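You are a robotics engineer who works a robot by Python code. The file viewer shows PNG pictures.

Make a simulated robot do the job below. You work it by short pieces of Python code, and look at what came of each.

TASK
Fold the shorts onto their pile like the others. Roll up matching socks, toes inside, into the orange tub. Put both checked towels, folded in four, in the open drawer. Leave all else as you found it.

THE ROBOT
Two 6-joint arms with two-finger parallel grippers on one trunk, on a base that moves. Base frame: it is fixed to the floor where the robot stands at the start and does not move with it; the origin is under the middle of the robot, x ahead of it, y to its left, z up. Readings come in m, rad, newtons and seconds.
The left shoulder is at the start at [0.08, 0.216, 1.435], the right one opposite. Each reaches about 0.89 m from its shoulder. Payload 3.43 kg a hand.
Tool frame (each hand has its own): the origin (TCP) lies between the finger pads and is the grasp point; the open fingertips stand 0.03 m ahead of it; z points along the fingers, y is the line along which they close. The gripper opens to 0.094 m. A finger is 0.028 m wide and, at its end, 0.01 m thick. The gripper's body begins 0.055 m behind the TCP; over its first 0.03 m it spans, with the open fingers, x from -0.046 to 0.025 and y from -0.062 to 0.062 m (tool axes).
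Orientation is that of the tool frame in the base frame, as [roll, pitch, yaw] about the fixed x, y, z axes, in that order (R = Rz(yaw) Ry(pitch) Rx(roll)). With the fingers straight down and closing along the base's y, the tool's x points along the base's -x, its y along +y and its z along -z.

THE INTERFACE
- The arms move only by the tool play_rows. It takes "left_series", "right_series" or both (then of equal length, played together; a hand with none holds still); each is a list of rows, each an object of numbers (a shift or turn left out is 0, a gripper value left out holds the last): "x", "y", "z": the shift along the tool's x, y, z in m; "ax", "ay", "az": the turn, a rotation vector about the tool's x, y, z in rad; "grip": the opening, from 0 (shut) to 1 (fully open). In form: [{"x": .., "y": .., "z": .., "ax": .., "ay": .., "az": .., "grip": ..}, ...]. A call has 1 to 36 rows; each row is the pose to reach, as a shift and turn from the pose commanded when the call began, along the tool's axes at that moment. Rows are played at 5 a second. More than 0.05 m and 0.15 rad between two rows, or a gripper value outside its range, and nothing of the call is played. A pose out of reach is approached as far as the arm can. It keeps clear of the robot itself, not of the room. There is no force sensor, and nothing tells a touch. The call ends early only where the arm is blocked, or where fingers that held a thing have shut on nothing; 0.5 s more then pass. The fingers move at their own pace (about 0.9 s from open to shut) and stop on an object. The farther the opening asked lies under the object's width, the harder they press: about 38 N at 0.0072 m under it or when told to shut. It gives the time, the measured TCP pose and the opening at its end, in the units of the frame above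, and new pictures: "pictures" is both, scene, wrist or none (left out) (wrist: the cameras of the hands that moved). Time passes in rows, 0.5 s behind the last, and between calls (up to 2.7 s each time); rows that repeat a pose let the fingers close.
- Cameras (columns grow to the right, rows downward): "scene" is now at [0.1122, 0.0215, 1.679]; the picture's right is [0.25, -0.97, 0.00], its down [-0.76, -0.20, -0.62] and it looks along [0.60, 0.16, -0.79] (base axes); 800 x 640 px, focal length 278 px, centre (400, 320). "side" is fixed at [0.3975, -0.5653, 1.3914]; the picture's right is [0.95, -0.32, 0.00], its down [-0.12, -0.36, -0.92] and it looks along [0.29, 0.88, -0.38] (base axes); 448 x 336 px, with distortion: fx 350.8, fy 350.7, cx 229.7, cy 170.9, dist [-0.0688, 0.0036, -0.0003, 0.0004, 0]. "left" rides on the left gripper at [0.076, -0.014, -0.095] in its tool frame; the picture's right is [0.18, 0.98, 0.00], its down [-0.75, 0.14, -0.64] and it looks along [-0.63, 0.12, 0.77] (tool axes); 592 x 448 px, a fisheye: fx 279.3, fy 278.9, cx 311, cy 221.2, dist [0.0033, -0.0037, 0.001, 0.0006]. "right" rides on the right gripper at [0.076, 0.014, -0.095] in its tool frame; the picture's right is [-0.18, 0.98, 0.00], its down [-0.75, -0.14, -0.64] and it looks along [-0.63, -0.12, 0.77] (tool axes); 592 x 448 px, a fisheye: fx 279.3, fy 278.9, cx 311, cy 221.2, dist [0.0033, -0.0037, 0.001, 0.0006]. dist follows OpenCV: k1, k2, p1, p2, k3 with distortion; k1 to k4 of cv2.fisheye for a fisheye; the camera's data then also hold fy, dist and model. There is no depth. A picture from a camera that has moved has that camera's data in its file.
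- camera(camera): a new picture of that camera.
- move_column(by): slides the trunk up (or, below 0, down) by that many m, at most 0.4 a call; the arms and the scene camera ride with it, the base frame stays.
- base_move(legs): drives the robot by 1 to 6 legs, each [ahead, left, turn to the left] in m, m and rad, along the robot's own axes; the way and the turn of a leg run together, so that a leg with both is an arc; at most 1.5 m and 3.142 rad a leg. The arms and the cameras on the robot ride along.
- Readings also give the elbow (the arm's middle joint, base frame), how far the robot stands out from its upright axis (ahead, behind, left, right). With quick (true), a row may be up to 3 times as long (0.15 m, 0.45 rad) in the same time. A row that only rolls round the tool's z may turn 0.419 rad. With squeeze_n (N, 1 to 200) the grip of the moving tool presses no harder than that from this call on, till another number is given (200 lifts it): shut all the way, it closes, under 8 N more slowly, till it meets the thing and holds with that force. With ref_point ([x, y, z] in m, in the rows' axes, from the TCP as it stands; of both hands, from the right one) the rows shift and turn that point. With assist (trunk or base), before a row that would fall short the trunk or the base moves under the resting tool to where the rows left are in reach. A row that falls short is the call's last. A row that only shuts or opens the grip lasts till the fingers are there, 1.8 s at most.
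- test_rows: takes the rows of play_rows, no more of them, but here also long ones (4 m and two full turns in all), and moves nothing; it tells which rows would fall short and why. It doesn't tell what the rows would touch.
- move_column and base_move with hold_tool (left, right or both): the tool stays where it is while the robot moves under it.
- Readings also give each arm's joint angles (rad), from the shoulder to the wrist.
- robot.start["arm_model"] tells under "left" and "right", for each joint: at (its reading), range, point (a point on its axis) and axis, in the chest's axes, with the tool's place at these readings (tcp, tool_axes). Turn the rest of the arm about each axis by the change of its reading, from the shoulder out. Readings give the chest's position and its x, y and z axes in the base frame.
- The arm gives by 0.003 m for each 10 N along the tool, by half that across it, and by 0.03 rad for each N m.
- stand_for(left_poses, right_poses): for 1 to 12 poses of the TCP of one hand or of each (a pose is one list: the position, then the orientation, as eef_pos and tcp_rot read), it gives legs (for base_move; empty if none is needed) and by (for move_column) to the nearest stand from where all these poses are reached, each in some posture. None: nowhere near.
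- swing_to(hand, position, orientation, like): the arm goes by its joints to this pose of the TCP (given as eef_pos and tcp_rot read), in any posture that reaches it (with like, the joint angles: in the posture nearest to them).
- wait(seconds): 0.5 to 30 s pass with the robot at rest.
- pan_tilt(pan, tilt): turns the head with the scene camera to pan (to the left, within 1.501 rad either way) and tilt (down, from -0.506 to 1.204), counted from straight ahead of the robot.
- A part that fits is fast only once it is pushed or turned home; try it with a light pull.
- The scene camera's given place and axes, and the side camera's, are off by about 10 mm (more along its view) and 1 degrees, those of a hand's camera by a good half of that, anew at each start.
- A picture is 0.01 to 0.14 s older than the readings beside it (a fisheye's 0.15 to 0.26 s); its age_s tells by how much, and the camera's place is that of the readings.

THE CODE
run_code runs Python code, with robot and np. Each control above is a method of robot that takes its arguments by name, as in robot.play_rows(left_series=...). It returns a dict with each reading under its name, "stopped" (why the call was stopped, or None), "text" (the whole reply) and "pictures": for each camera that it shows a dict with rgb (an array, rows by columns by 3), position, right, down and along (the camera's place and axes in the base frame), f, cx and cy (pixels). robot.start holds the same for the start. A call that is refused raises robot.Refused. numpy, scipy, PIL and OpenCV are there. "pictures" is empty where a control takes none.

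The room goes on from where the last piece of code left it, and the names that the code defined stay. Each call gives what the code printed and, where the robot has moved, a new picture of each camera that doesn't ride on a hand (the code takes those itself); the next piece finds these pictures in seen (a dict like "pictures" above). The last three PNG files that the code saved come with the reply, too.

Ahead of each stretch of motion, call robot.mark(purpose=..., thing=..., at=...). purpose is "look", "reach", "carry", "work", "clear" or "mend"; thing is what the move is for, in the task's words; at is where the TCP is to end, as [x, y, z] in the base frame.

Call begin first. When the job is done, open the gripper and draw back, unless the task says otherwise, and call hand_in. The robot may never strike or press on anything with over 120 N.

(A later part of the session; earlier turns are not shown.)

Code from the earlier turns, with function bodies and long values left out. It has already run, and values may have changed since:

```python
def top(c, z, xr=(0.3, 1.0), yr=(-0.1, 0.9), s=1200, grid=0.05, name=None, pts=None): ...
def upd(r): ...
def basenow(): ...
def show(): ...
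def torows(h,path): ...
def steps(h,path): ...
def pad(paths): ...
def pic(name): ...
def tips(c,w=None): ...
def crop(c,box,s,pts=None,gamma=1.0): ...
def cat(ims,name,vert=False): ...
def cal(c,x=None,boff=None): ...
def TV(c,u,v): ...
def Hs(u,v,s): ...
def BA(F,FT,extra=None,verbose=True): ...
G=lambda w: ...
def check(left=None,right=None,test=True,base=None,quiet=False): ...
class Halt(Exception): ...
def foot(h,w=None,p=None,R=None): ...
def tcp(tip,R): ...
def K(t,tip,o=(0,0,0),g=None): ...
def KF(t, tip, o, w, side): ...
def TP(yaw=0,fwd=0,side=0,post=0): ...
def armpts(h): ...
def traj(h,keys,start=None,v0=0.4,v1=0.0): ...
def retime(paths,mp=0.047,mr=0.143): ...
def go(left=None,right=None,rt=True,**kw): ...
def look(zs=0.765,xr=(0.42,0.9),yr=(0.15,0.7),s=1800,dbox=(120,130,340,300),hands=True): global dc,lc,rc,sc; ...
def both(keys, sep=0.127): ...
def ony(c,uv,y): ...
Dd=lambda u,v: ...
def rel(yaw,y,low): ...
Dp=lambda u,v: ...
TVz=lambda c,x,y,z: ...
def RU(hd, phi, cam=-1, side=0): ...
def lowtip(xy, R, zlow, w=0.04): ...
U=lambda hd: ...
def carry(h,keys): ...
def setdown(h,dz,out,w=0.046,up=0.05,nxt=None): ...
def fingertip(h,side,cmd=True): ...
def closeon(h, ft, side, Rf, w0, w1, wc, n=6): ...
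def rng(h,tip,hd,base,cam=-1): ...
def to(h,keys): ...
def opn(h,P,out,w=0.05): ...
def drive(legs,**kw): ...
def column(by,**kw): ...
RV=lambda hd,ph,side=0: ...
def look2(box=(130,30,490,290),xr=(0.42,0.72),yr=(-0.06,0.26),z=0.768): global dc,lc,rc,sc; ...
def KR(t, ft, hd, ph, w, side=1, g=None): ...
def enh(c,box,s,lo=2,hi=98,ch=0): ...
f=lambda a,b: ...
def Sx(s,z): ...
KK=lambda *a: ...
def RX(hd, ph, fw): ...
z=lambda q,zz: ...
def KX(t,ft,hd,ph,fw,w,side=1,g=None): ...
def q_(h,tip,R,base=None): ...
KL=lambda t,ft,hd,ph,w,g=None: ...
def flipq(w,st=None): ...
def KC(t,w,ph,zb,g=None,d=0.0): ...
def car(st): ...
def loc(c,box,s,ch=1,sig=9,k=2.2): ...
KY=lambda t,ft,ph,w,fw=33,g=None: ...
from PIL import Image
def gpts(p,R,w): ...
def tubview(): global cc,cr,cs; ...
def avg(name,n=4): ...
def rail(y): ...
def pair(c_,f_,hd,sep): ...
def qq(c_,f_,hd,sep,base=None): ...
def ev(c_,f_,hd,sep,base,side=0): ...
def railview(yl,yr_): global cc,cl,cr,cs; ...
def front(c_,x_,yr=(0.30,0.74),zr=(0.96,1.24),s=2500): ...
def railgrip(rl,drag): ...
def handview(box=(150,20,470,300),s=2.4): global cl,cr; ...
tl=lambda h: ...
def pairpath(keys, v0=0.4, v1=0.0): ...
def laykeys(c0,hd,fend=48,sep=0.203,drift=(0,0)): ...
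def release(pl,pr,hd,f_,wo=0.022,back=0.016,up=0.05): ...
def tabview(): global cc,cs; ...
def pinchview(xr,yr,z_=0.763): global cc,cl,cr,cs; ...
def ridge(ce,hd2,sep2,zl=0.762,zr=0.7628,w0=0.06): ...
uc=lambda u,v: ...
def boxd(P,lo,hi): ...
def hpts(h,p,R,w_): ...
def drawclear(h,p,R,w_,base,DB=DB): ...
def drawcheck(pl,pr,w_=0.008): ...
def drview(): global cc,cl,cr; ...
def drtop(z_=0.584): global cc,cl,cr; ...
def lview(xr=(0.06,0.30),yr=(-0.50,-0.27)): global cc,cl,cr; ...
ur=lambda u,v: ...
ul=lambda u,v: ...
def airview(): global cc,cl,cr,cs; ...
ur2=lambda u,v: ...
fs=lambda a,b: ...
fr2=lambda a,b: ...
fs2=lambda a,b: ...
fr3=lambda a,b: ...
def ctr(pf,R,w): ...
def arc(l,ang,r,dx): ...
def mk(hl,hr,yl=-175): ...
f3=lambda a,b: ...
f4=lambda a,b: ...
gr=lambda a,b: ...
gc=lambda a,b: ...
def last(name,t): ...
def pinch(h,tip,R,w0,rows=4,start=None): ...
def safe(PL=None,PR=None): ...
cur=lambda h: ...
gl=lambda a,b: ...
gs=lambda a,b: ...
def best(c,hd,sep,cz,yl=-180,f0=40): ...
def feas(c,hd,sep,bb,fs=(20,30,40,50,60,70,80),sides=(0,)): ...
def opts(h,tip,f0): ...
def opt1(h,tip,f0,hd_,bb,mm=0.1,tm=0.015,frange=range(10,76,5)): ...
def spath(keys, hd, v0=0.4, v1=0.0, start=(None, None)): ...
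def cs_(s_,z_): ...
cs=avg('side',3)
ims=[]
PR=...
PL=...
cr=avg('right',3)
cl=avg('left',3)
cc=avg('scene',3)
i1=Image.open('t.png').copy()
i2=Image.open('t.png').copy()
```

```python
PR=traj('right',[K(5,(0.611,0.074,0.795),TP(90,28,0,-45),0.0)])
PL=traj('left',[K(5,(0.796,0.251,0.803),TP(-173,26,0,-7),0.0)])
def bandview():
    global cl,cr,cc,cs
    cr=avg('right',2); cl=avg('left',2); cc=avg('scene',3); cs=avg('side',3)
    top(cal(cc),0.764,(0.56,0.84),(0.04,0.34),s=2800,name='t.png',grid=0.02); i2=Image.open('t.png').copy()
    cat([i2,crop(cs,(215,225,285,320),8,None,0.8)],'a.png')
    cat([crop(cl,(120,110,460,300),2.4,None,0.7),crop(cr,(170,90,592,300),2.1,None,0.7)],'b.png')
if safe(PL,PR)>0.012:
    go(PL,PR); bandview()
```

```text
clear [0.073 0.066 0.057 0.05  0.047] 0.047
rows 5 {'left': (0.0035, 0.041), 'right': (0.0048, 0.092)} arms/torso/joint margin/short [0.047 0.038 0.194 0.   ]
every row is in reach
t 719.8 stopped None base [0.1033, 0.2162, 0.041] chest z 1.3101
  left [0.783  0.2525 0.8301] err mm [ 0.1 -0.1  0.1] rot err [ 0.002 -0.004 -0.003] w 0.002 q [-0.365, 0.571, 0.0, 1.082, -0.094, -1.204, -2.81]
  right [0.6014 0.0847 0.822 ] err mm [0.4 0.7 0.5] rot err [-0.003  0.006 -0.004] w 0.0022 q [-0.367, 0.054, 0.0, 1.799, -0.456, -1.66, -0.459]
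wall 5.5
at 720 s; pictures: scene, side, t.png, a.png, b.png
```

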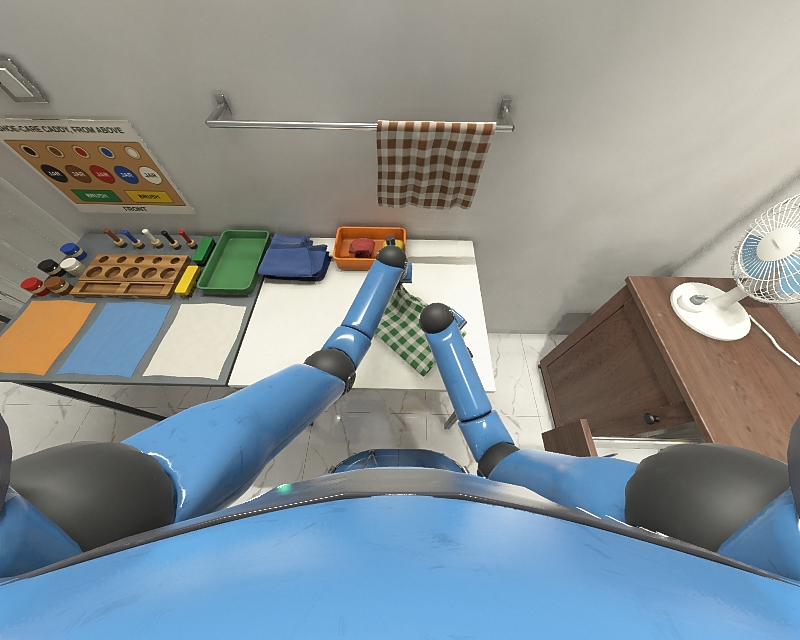

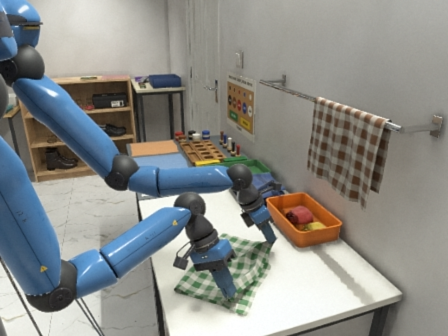

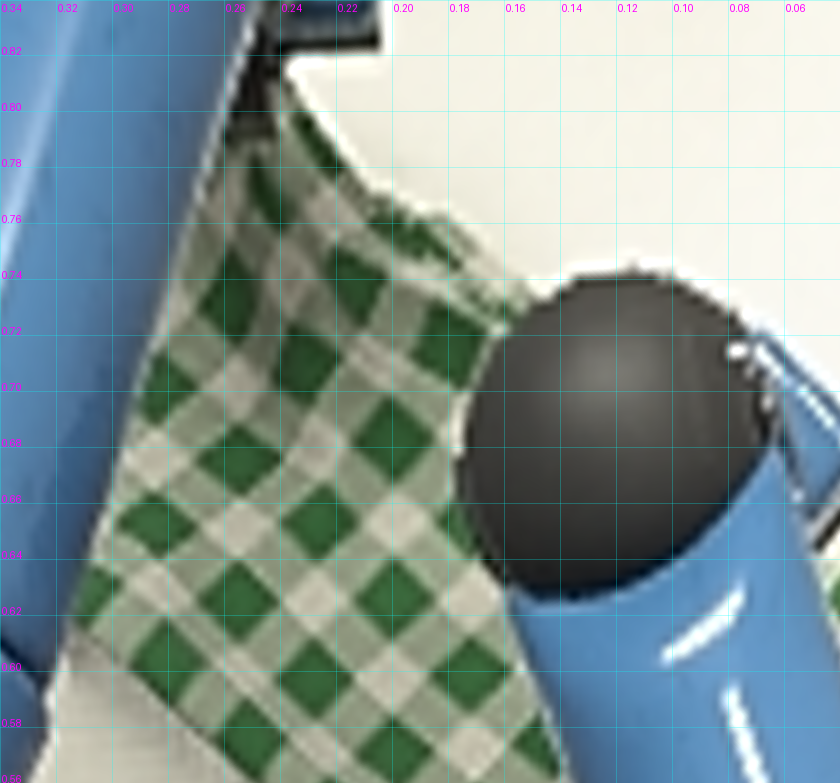

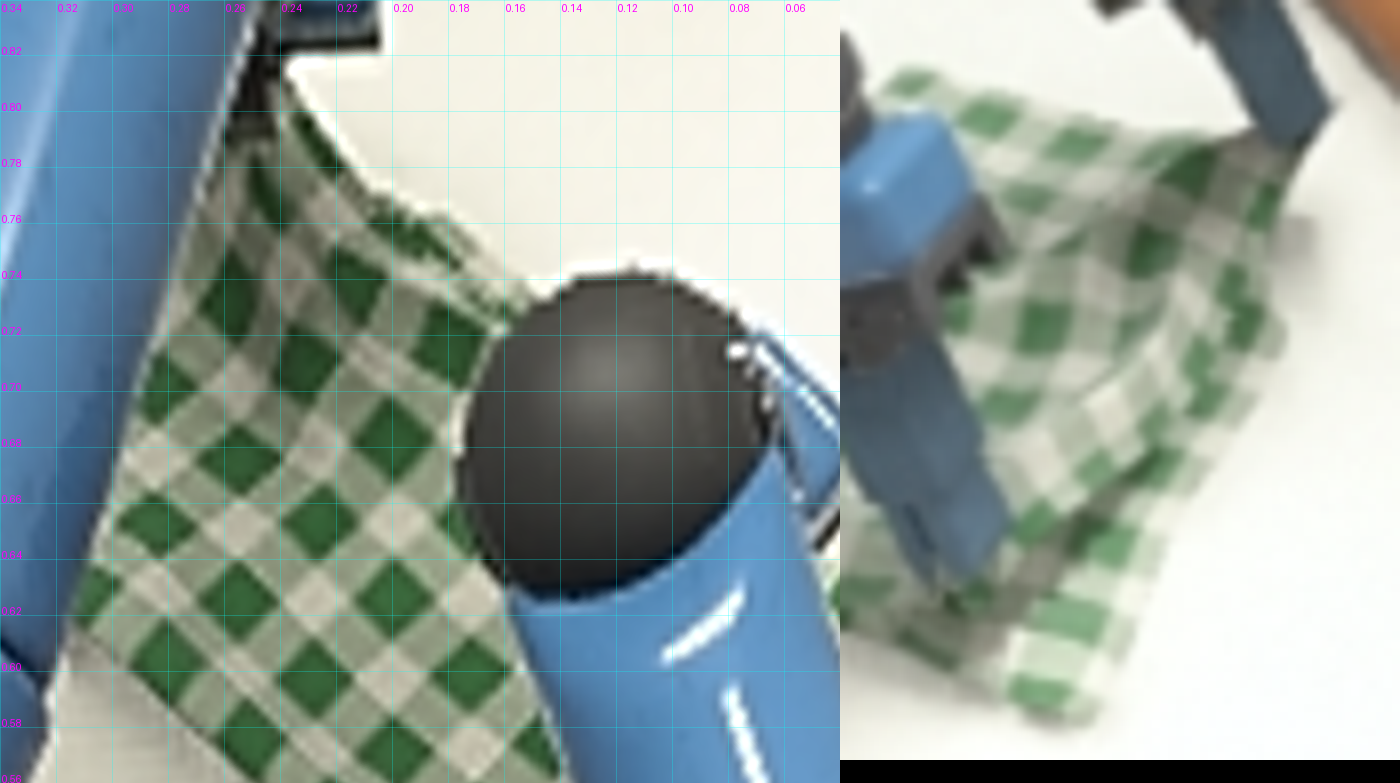

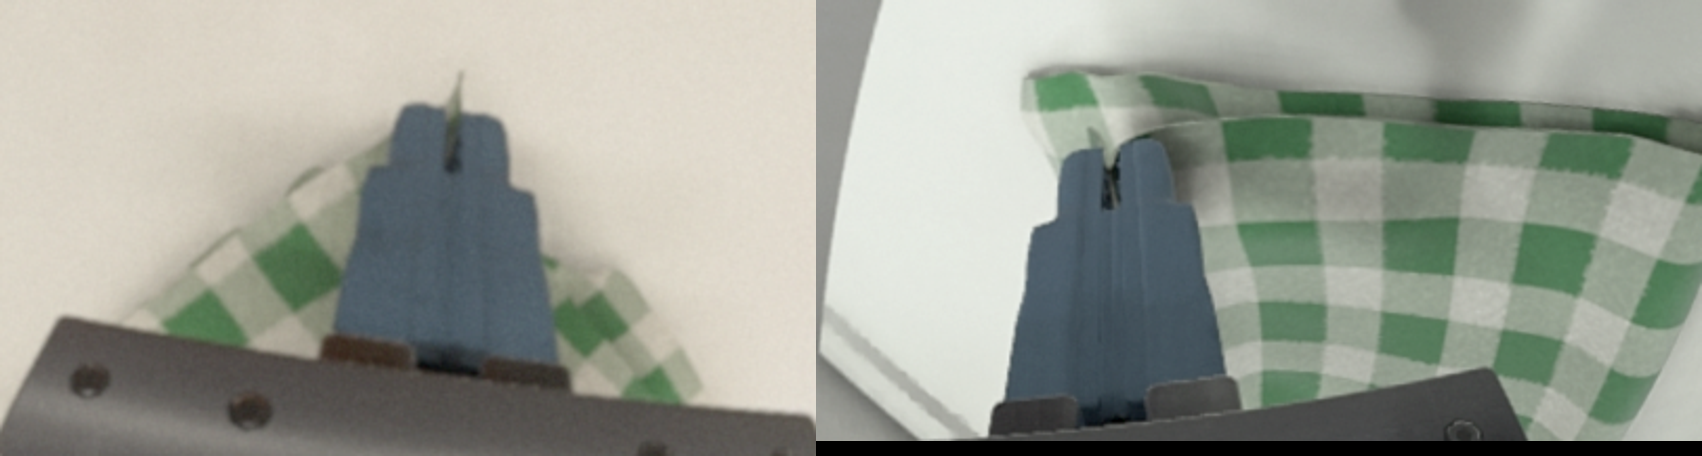

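```python
u45=np.array([0.707,-0.707,0]); v45=np.array([0.707,0.707,0])
tr=np.array([0.608,0.073,0.7665]); Rr=TP(90,5,0,-45); tl_=np.array([0.795,0.250,0.786]); Rl=TP(-178,19,0,-2)
PR=traj('right',[K(3,(0.6095,0.073,0.778),TP(90,20,0,-45),0.0),K(6,tr,Rr,0.0)])
PL=traj('left',[K(6,tl_,Rl,0.0)])
for w_ in(0.014,0.022,0.030,0.036,0.036):
    PR.append((tcp(tr+u45*(w_-0.003)/2*0.9+[0,0,-0.0005],Rr),Rr,G(w_))); PL.append((tcp(tl_,Rl),Rl,G(min(w_,0.03))))
PR+=traj('right',[K(4,tr+u45*0.015+[0,0,0.04],Rr,G(0.036))],start=PR[-1]); PL+=traj('left',[K(4,tl_+[-0.005,0.003,0.035],Rl,G(0.03))],start=PL[-1])
robot.mark(purpose='work',thing='green checked towel',at=[0.70,0.16,0.80])
if safe(PL,PR)>0.012:
    go(PL,PR); bandview()
```

```text
clear [0.05  0.056 0.062 0.071 0.082 0.088 0.09  0.092 0.093 0.094 0.094 0.094
 0.094 0.094 0.094] 0.094
rows 15 {'left': (0.012, 0.029), 'right': (0.0137, 0.113)} arms/torso/joint margin/short [0.05  0.039 0.125 0.   ]
every row is in reach
t 723.5 stopped None base [0.1033, 0.2162, 0.041] chest z 1.3101
  left [0.7796 0.2533 0.8489] err mm [-0.6 -0.  -0.5] rot err [-0.001 -0.006  0.001] w 0.03 q [-0.368, 0.641, 0.0, 1.047, -0.096, -1.365, -2.813]
  right [0.6167 0.0642 0.8362] err mm [-0.1 -0.  -0.2] rot err [-0.002  0.008 -0.002] w 0.036 q [-0.129, 0.199, 0.0, 1.735, -0.075, -1.892, -0.635]
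wall 10.6
at 724 s; pictures: scene, side, t.png, a.png, b.png
```

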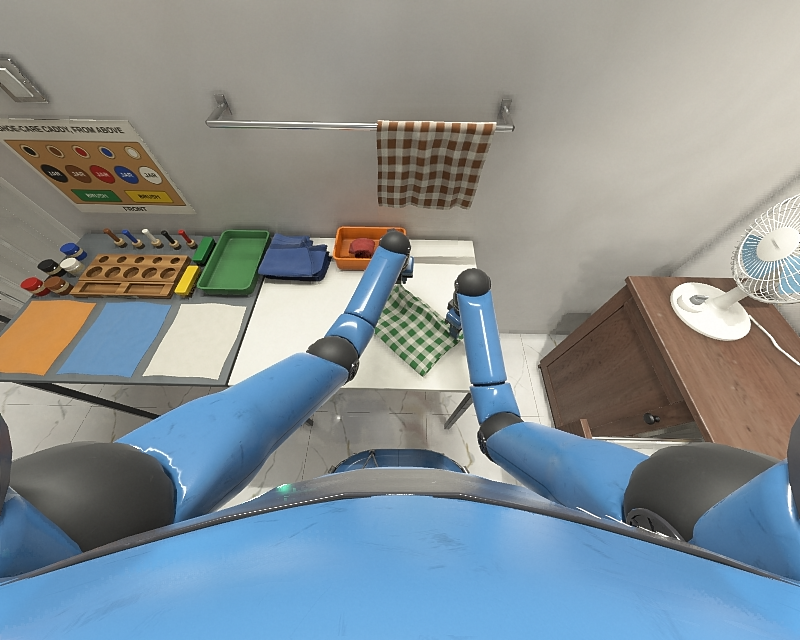

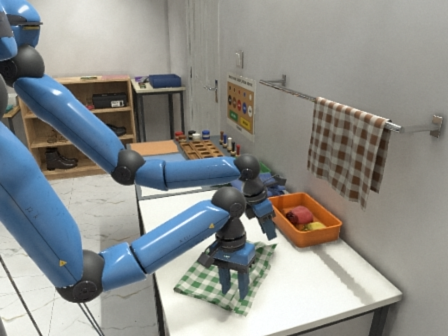

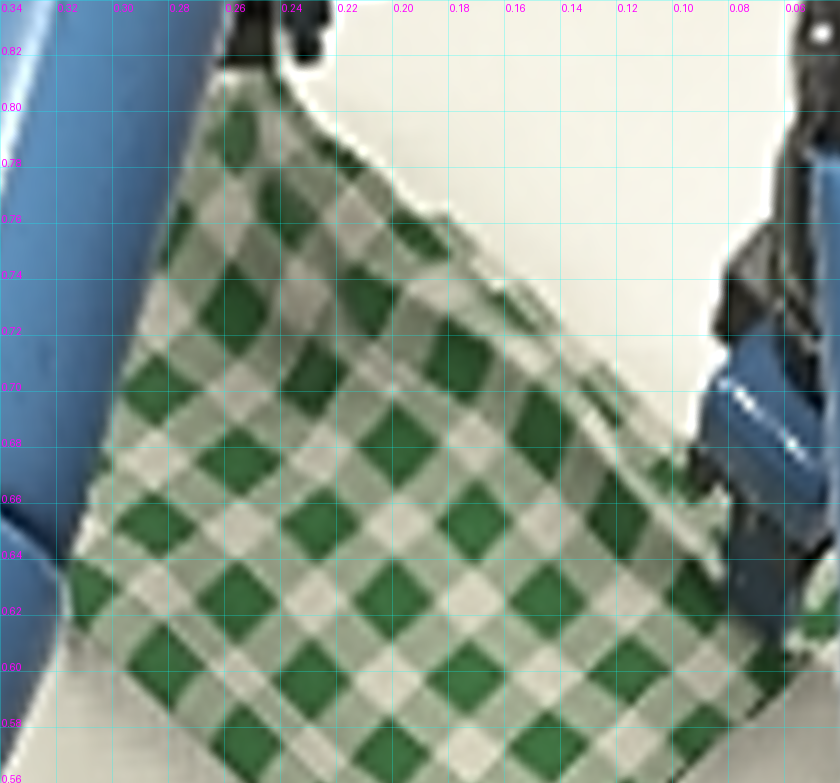

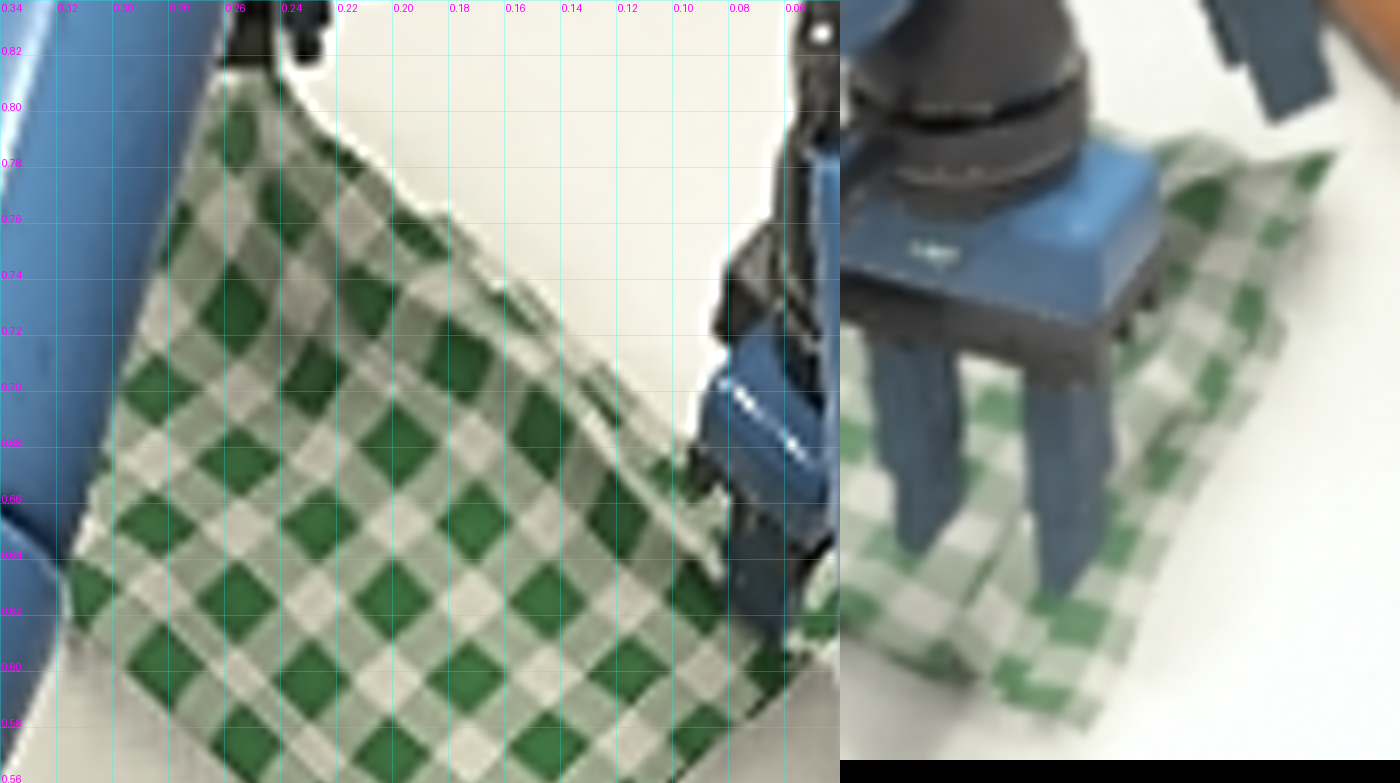

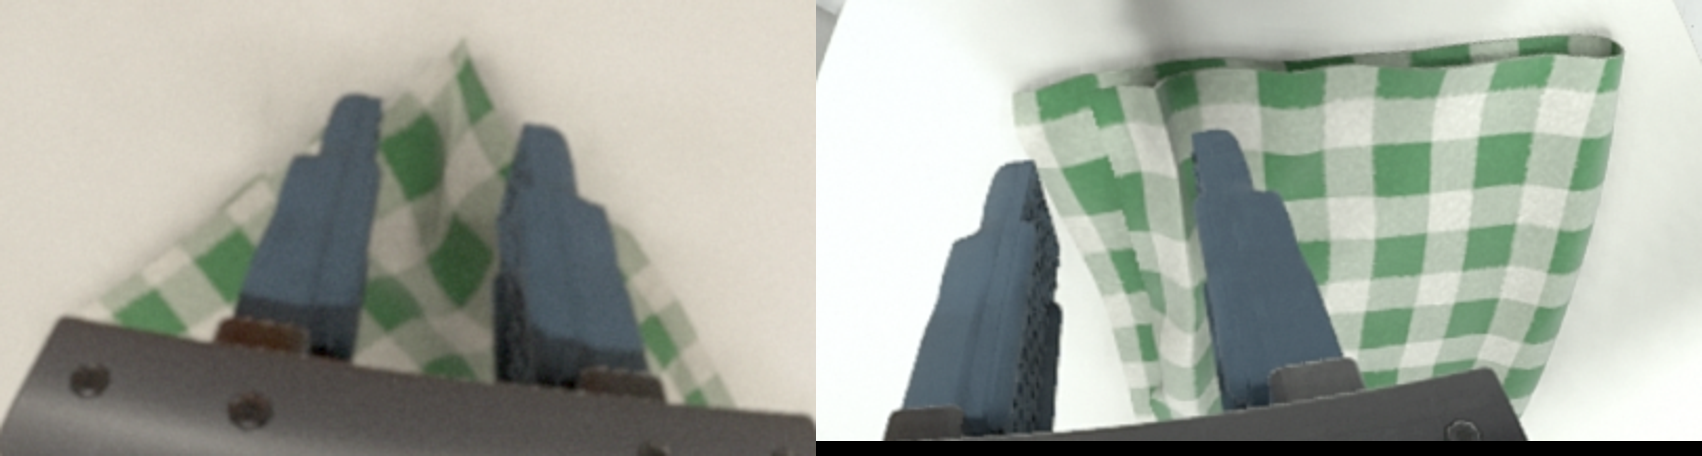

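```python
def uvp(u_,v_,z_=0): return u_*u45+v_*v45+[0,0,z_]
RL=TP(-90,0,-4,45); RR=TP(90,0,4,45)
pl0=uvp(0.240,0.6027); pr0=uvp(0.353,0.6027)
robot.mark(purpose='reach',thing='green checked towel',at=[0.636,0.216,0.825])
PL=traj('left',[K(7,(0.70,0.285,0.825),TP(-125,10,0,15),G(0.04)),K(15,pl0+[0,0,0.797],RL,G(0.048))])
PR=traj('right',[K(7,(0.635,0.095,0.812),TP(90,2,2,0),G(0.042)),K(15,pr0+[0,0,0.797],RR,G(0.048))])
if safe(PL,PR)>0.012:
    go(PL,PR); pinchview((0.46,0.86),(0.0,0.42))
    Image.open('a.png').save('c.png')
```

```text
clear [0.095 0.094 0.094 0.091 0.089 0.086 0.081 0.072 0.06  0.048 0.039 0.031
 0.025 0.021 0.02 ] 0.02
rows 18 {'left': (0.0134, 0.142), 'right': (0.0126, 0.103)} arms/torso/joint margin/short [0.02  0.065 0.121 0.   ]
every row is in reach
t 727.8 stopped None base [0.1033, 0.2162, 0.041] chest z 1.3101
  left [0.5943 0.2579 0.8261] err mm [-0.  -0.  -0.8] rot err [ 0.    -0.008  0.004] w 0.048 q [-0.435, 0.255, 0.0, 1.627, 0.024, -1.81, -0.386]
  right [0.6782 0.1753 0.8265] err mm [ 1.   0.2 -0.4] rot err [ 0.001  0.003 -0.003] w 0.049 q [-0.269, 0.483, 0.0, 1.279, 0.066, -1.798, -2.026]
wall 3.4
at 728 s; pictures: scene, side, t.png, b.png, c.png
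```

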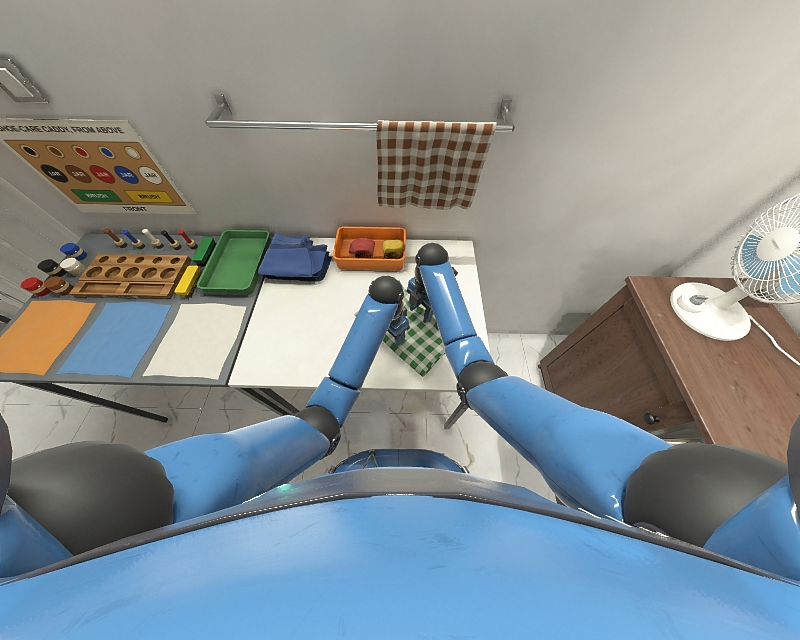

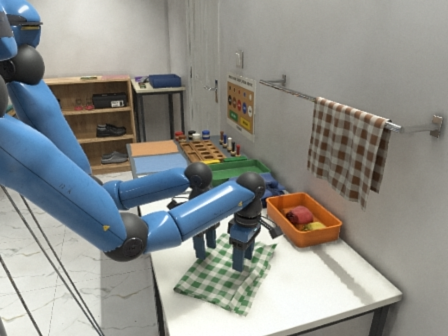

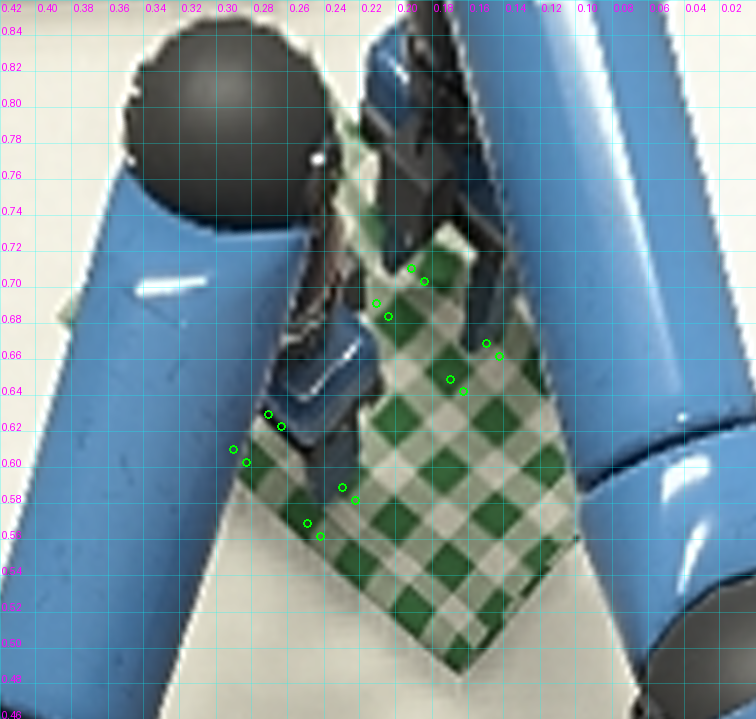

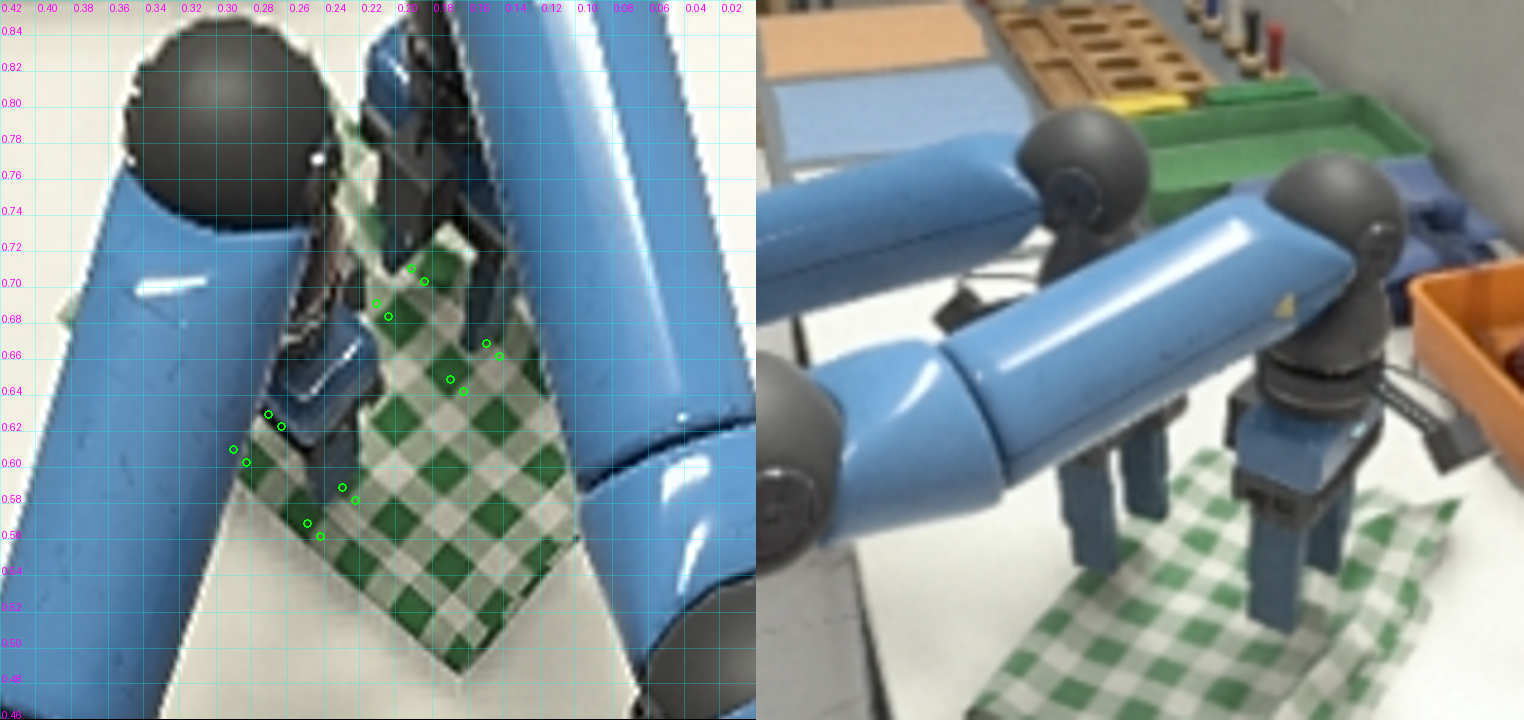

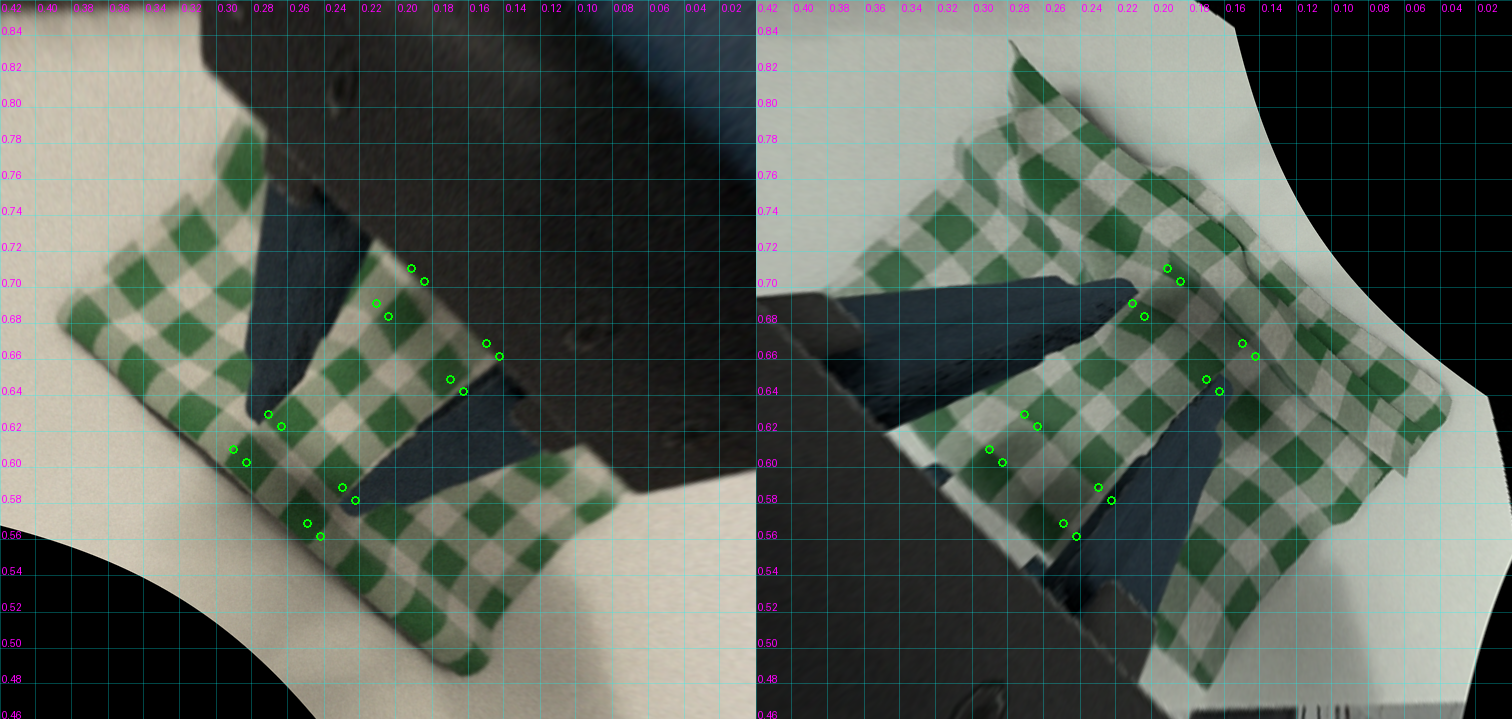

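```python
def ridge2(tip,R,h,w0=0.048,rows=4):
    a_=traj(h,[K(rows,tip,R,G(w0))]); q=a_[-1][0]
    return a_+[(q,R,G(w_)) for w_ in np.linspace(w0,0.016,8)[1:]]+[(q,R,G(0.016)),(q,R,0.0)]
pl0=uvp(0.238,0.597,0.7623); pr0=uvp(0.350,0.601,0.7630)
robot.mark(purpose='work',thing='green checked towel',at=[0.632,0.215,0.793])
PL=ridge2(pl0,RL,'left'); PR=ridge2(pr0,RR,'right')
if safe(PL,PR)>0.012:
    go(PL,PR); handview((100,20,520,330),1.9)
    crop(avg('side',2),(160,215,290,320),8,None,0.8).save('b.png')
```

```text
clear [0.019 0.018 0.018 0.017 0.017 0.017 0.017 0.017 0.017 0.017 0.017 0.017
 0.017] 0.017
rows 13 {'left': (0.0119, 0.0), 'right': (0.0115, 0.0)} arms/torso/joint margin/short [0.017 0.059 0.211 0.   ]
every row is in reach
t 733.3 stopped None base [0.1033, 0.2162, 0.041] chest z 1.3102
  left [0.5892 0.2549 0.7924] err mm [ 0.3 -0.4  0.2] rot err [-0.001 -0.003  0.002] w 0.002 q [-0.443, 0.234, 0.0, 1.55, 0.026, -1.714, -0.38]
  right [0.6737 0.1758 0.7932] err mm [-0.1 -0.2  0.3] rot err [-0.     0.    -0.004] w 0.002 q [-0.272, 0.466, 0.0, 1.203, 0.063, -1.702, -2.028]
wall 18.7
at 733 s; pictures: scene, side, a.png, b.png
```

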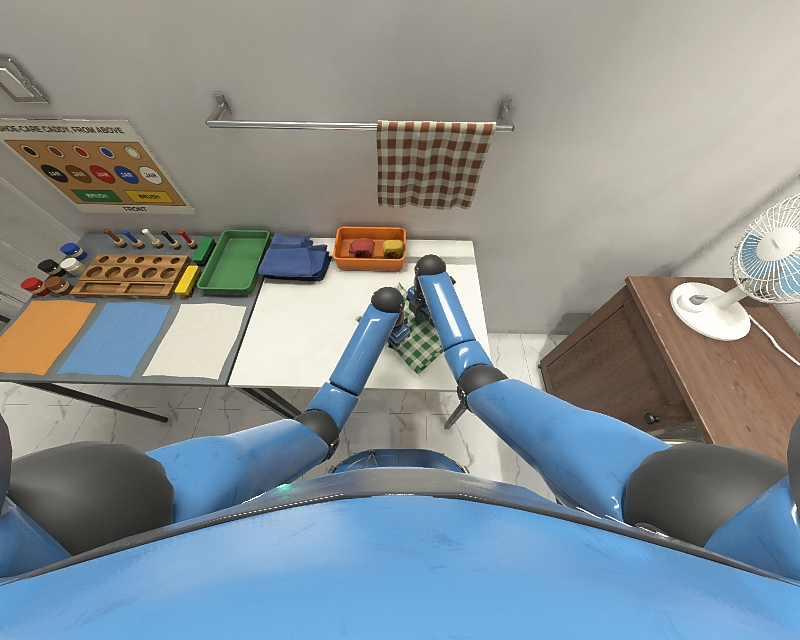

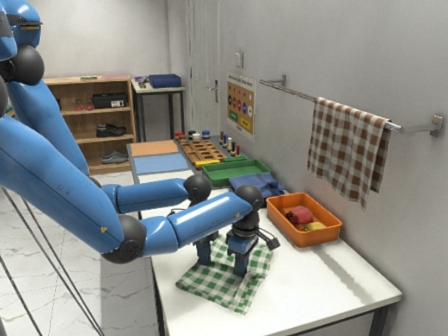

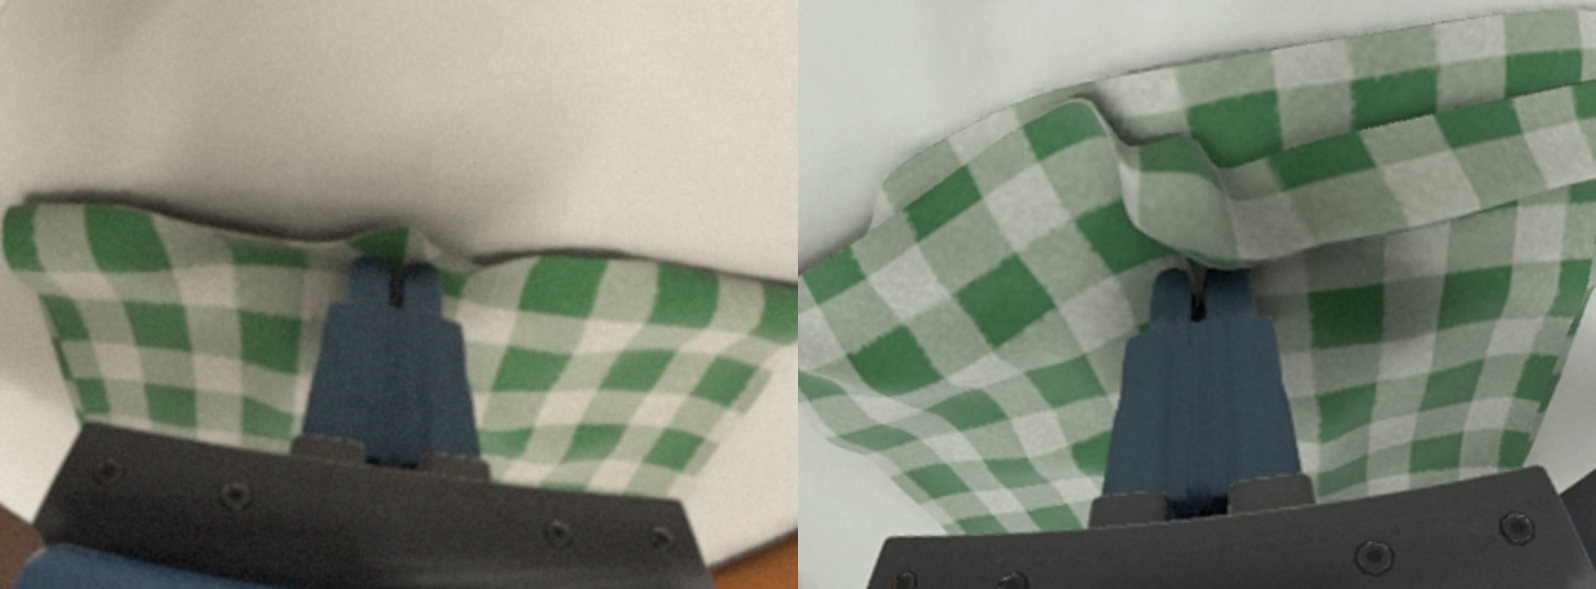

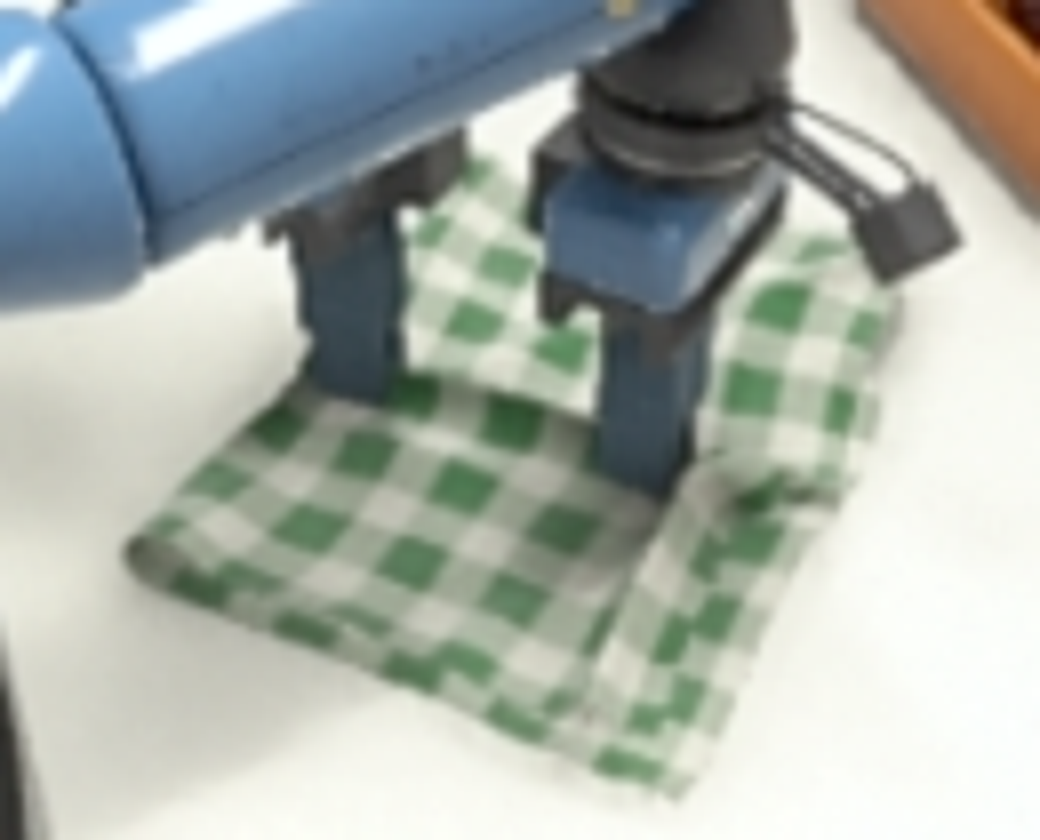

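```python
robot.mark(purpose='mend',thing='green checked towel',at=[0.632,0.215,0.793])
ws=[0.012,0.02,0.028,0.036,0.043,0.048,0.048]
PL=[(tcp(pl0+[0,0,-0.0002],RL),RL,G(w_)) for w_ in ws]; PR=[(tcp(pr0+[0,0,-0.0002],RR),RR,G(w_)) for w_ in ws]
go(PL,PR); handview((100,20,520,330),1.9)
crop(avg('side',2),(160,215,290,320),8,None,0.8).save('b.png')
```

```text
rows 7 {'left': (0.0002, 0.0), 'right': (0.0002, 0.0)} arms/torso/joint margin/short [0.017 0.06  0.291 0.   ]
every row is in reach
t 735.4 stopped None base [0.1033, 0.2162, 0.041] chest z 1.3101
  left [0.5891 0.2548 0.7924] err mm [ 0.2 -0.5  0.4] rot err [ 0.    -0.005  0.   ] w 0.0478 q [-0.445, 0.234, 0.0, 1.55, 0.024, -1.714, -0.38]
  right [0.6741 0.1759 0.7931] err mm [ 0.3 -0.1  0.4] rot err [-0.001 -0.002 -0.004] w 0.0478 q [-0.274, 0.468, 0.0, 1.201, 0.061, -1.7, -2.028]
wall 8.7
at 735 s; pictures: scene, side, a.png, b.png
```

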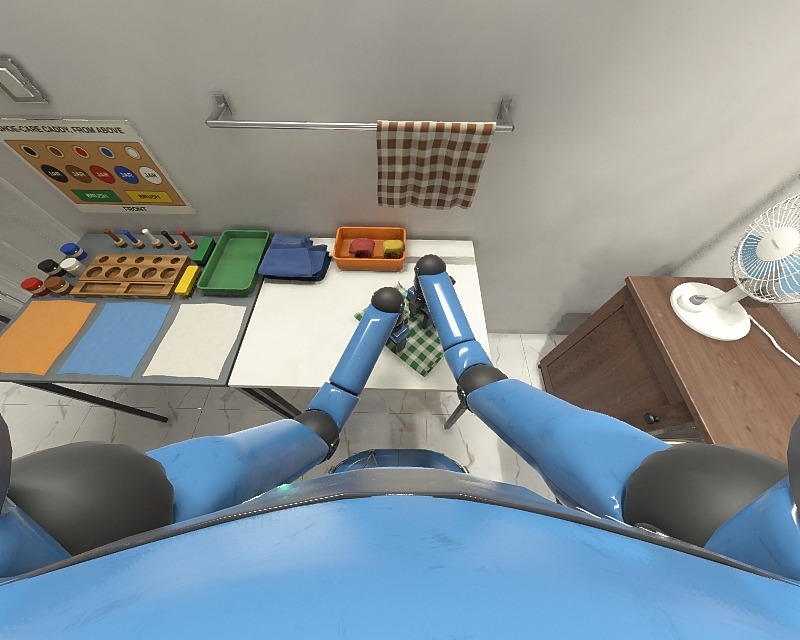

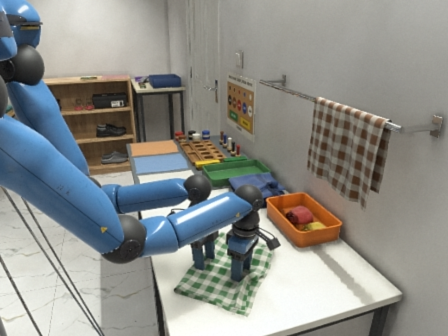

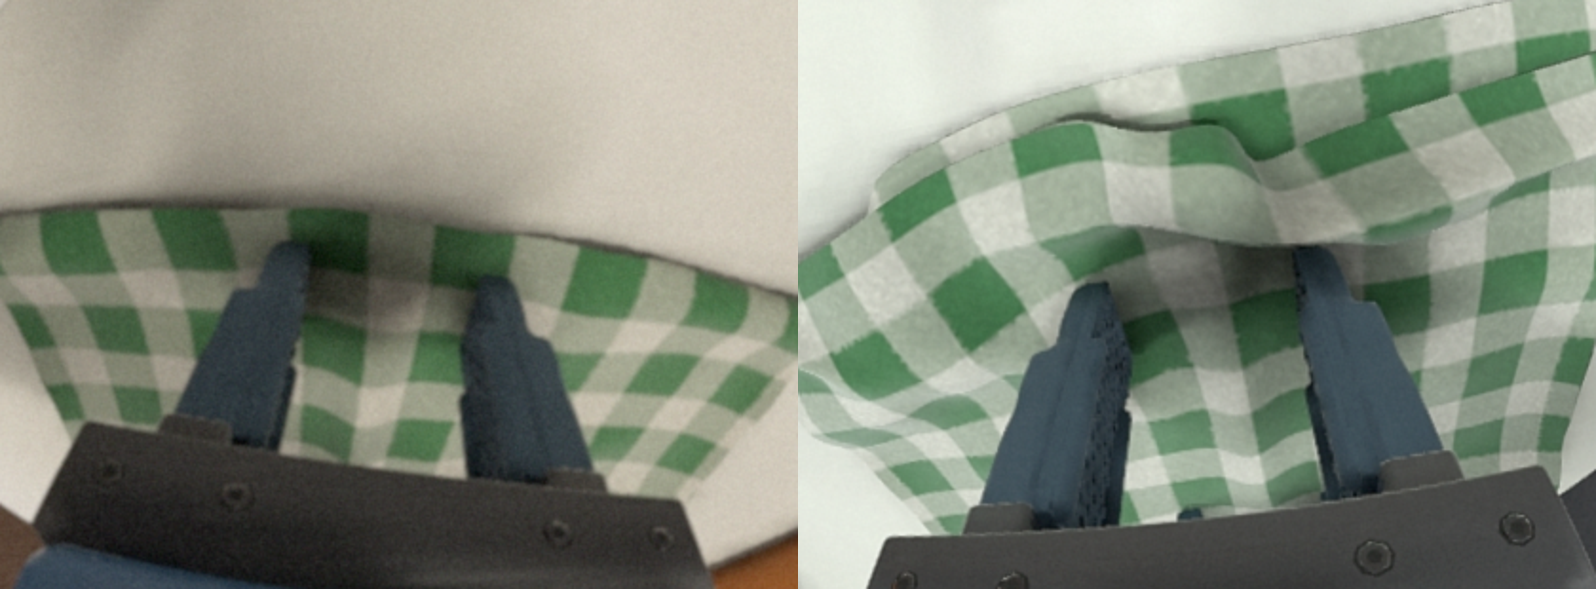

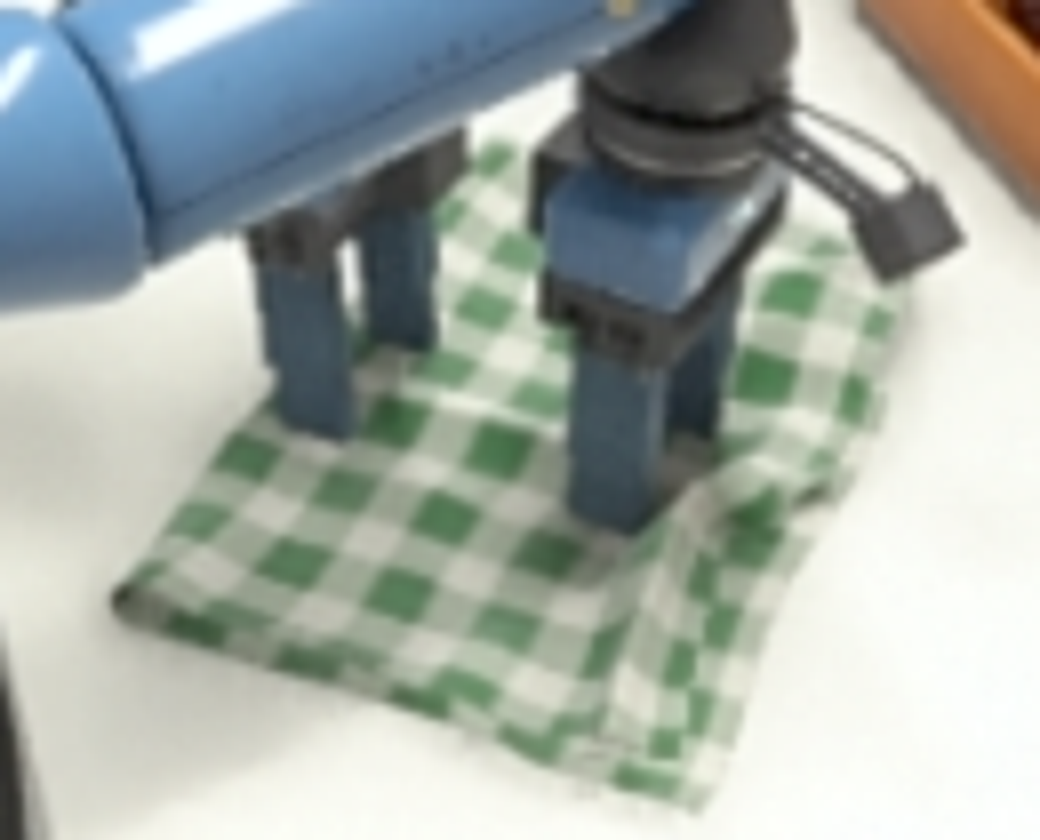

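```python
pl1=uvp(0.238,0.597,0.7603)
PL=traj('left',[K(2,pl1,RL,G(0.048)),K(8,pl1,RL,G(0.048))])
PR=traj('right',[K(2,pr0+[0,0,-0.0002],RR,G(0.055)),K(8,uvp(0.368,0.601,0.7634),RR,G(0.055))])
go(PL,PR); cr=avg('right',2)
cat([crop(cr,(100,0,540,300),2.1,None,0.7),crop(avg('side',2),(200,225,290,320),7,None,0.8)],'a.png')
```

```text
rows 8 {'left': (0.001, 0.0), 'right': (0.0043, 0.0)} arms/torso/joint margin/short [0.017 0.059 0.294 0.   ]
every row is in reach
t 737.9 stopped None base [0.1033, 0.2162, 0.041] chest z 1.3102
  left [0.5892 0.2544 0.7922] err mm [ 0.3 -0.9  2. ] rot err [ 0.001 -0.004  0.   ] w 0.0475 q [-0.445, 0.236, 0.0, 1.545, 0.024, -1.714, -0.38]
  right [0.6869 0.1634 0.7934] err mm [0.3 0.1 0.1] rot err [-0.001 -0.002 -0.004] w 0.0548 q [-0.243, 0.497, 0.0, 1.154, 0.061, -1.682, -2.059]
wall 9.7
at 738 s; pictures: scene, side, a.png
```

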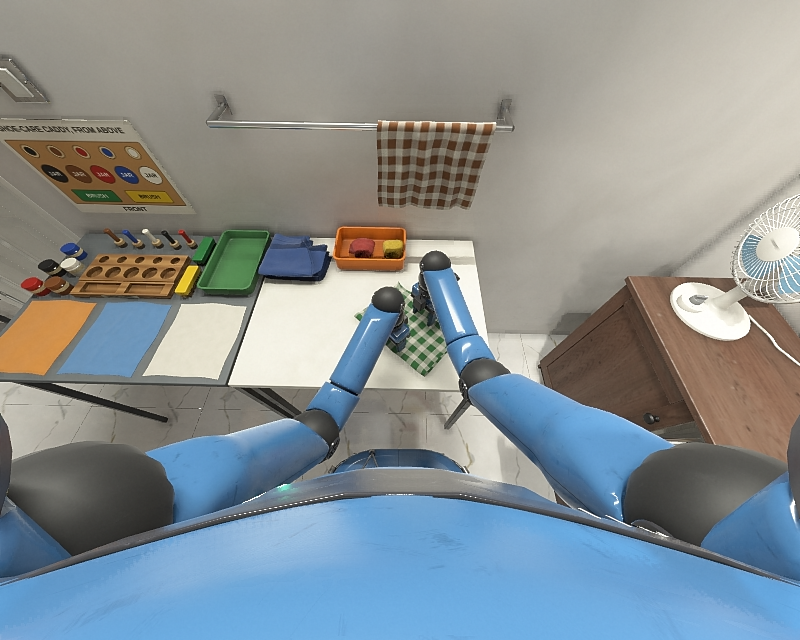

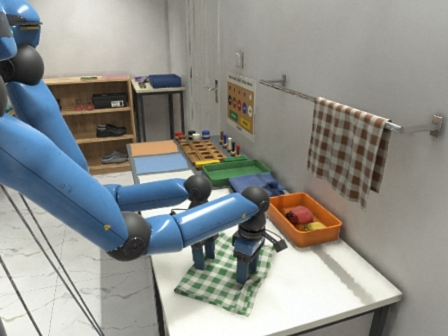

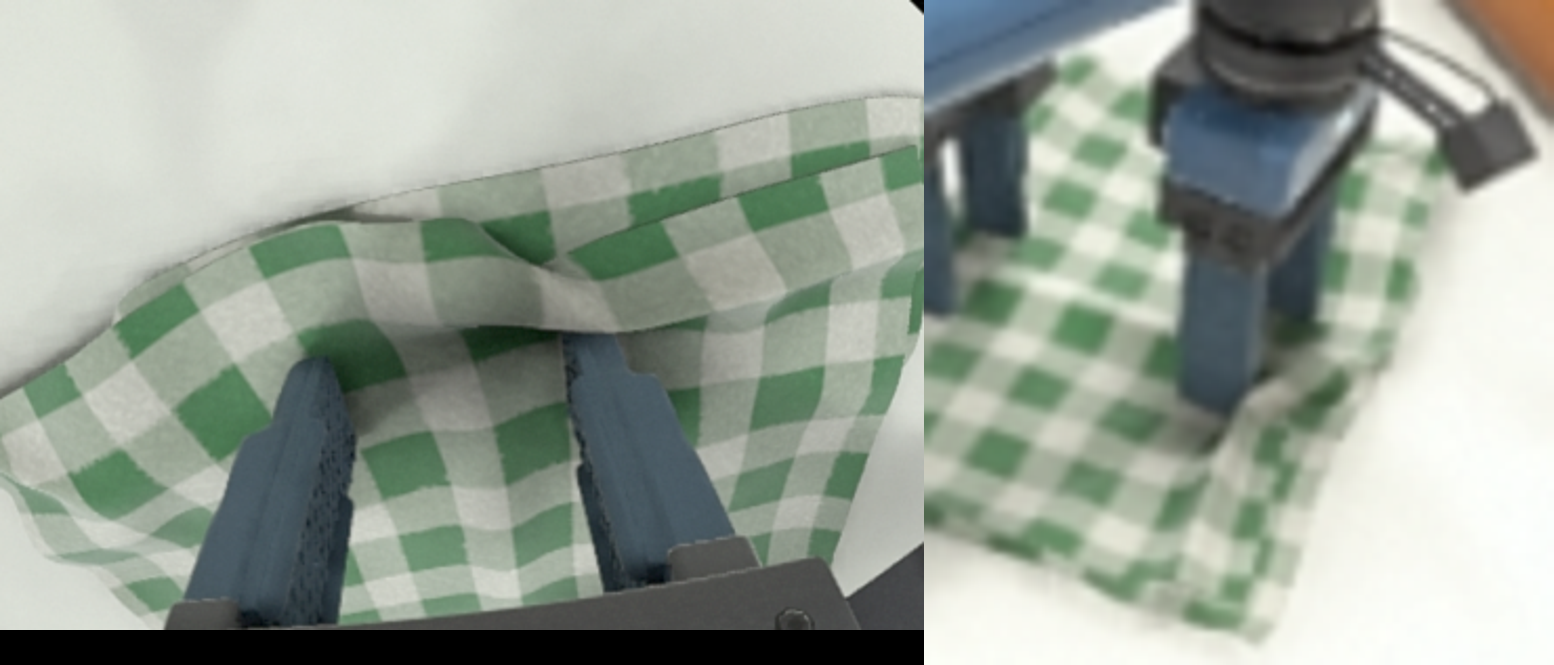

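```python
PR=traj('right',[K(5,uvp(0.381,0.601,0.7634),RR,G(0.055))])
go(None,PR); cr=avg('right',2)
cat([crop(cr,(100,0,540,300),2.1,None,0.7),crop(avg('side',2),(200,225,290,320),7,None,0.8)],'a.png')
top(cal(cr),0.763,(0.58,0.84),(0.02,0.30),s=3200,name='b.png',grid=0.02,pts=[np.r_[q[:2],0.763] for q in foot('right')])
```

```text
rows 5 {'right': (0.0036, 0.0)} arms/torso/joint margin/short [0.033 0.142 0.328 0.   ]
every row is in reach
t 739.4 stopped None base [0.1033, 0.2162, 0.041] chest z 1.3101
  left [0.5894 0.2543 0.7924] err mm [ 0.5 -1.   2.2] rot err [ 0.    -0.005  0.   ] w 0.0475 q [-0.445, 0.236, 0.0, 1.545, 0.024, -1.712, -0.379]
  right [0.6958 0.1539 0.7933] err mm [ 0.  -0.2 -0. ] rot err [-0.     0.    -0.006] w 0.0548 q [-0.22, 0.518, 0.0, 1.117, 0.061, -1.67, -2.082]
wall 5.0
at 739 s; pictures: scene, side, a.png, b.png
```

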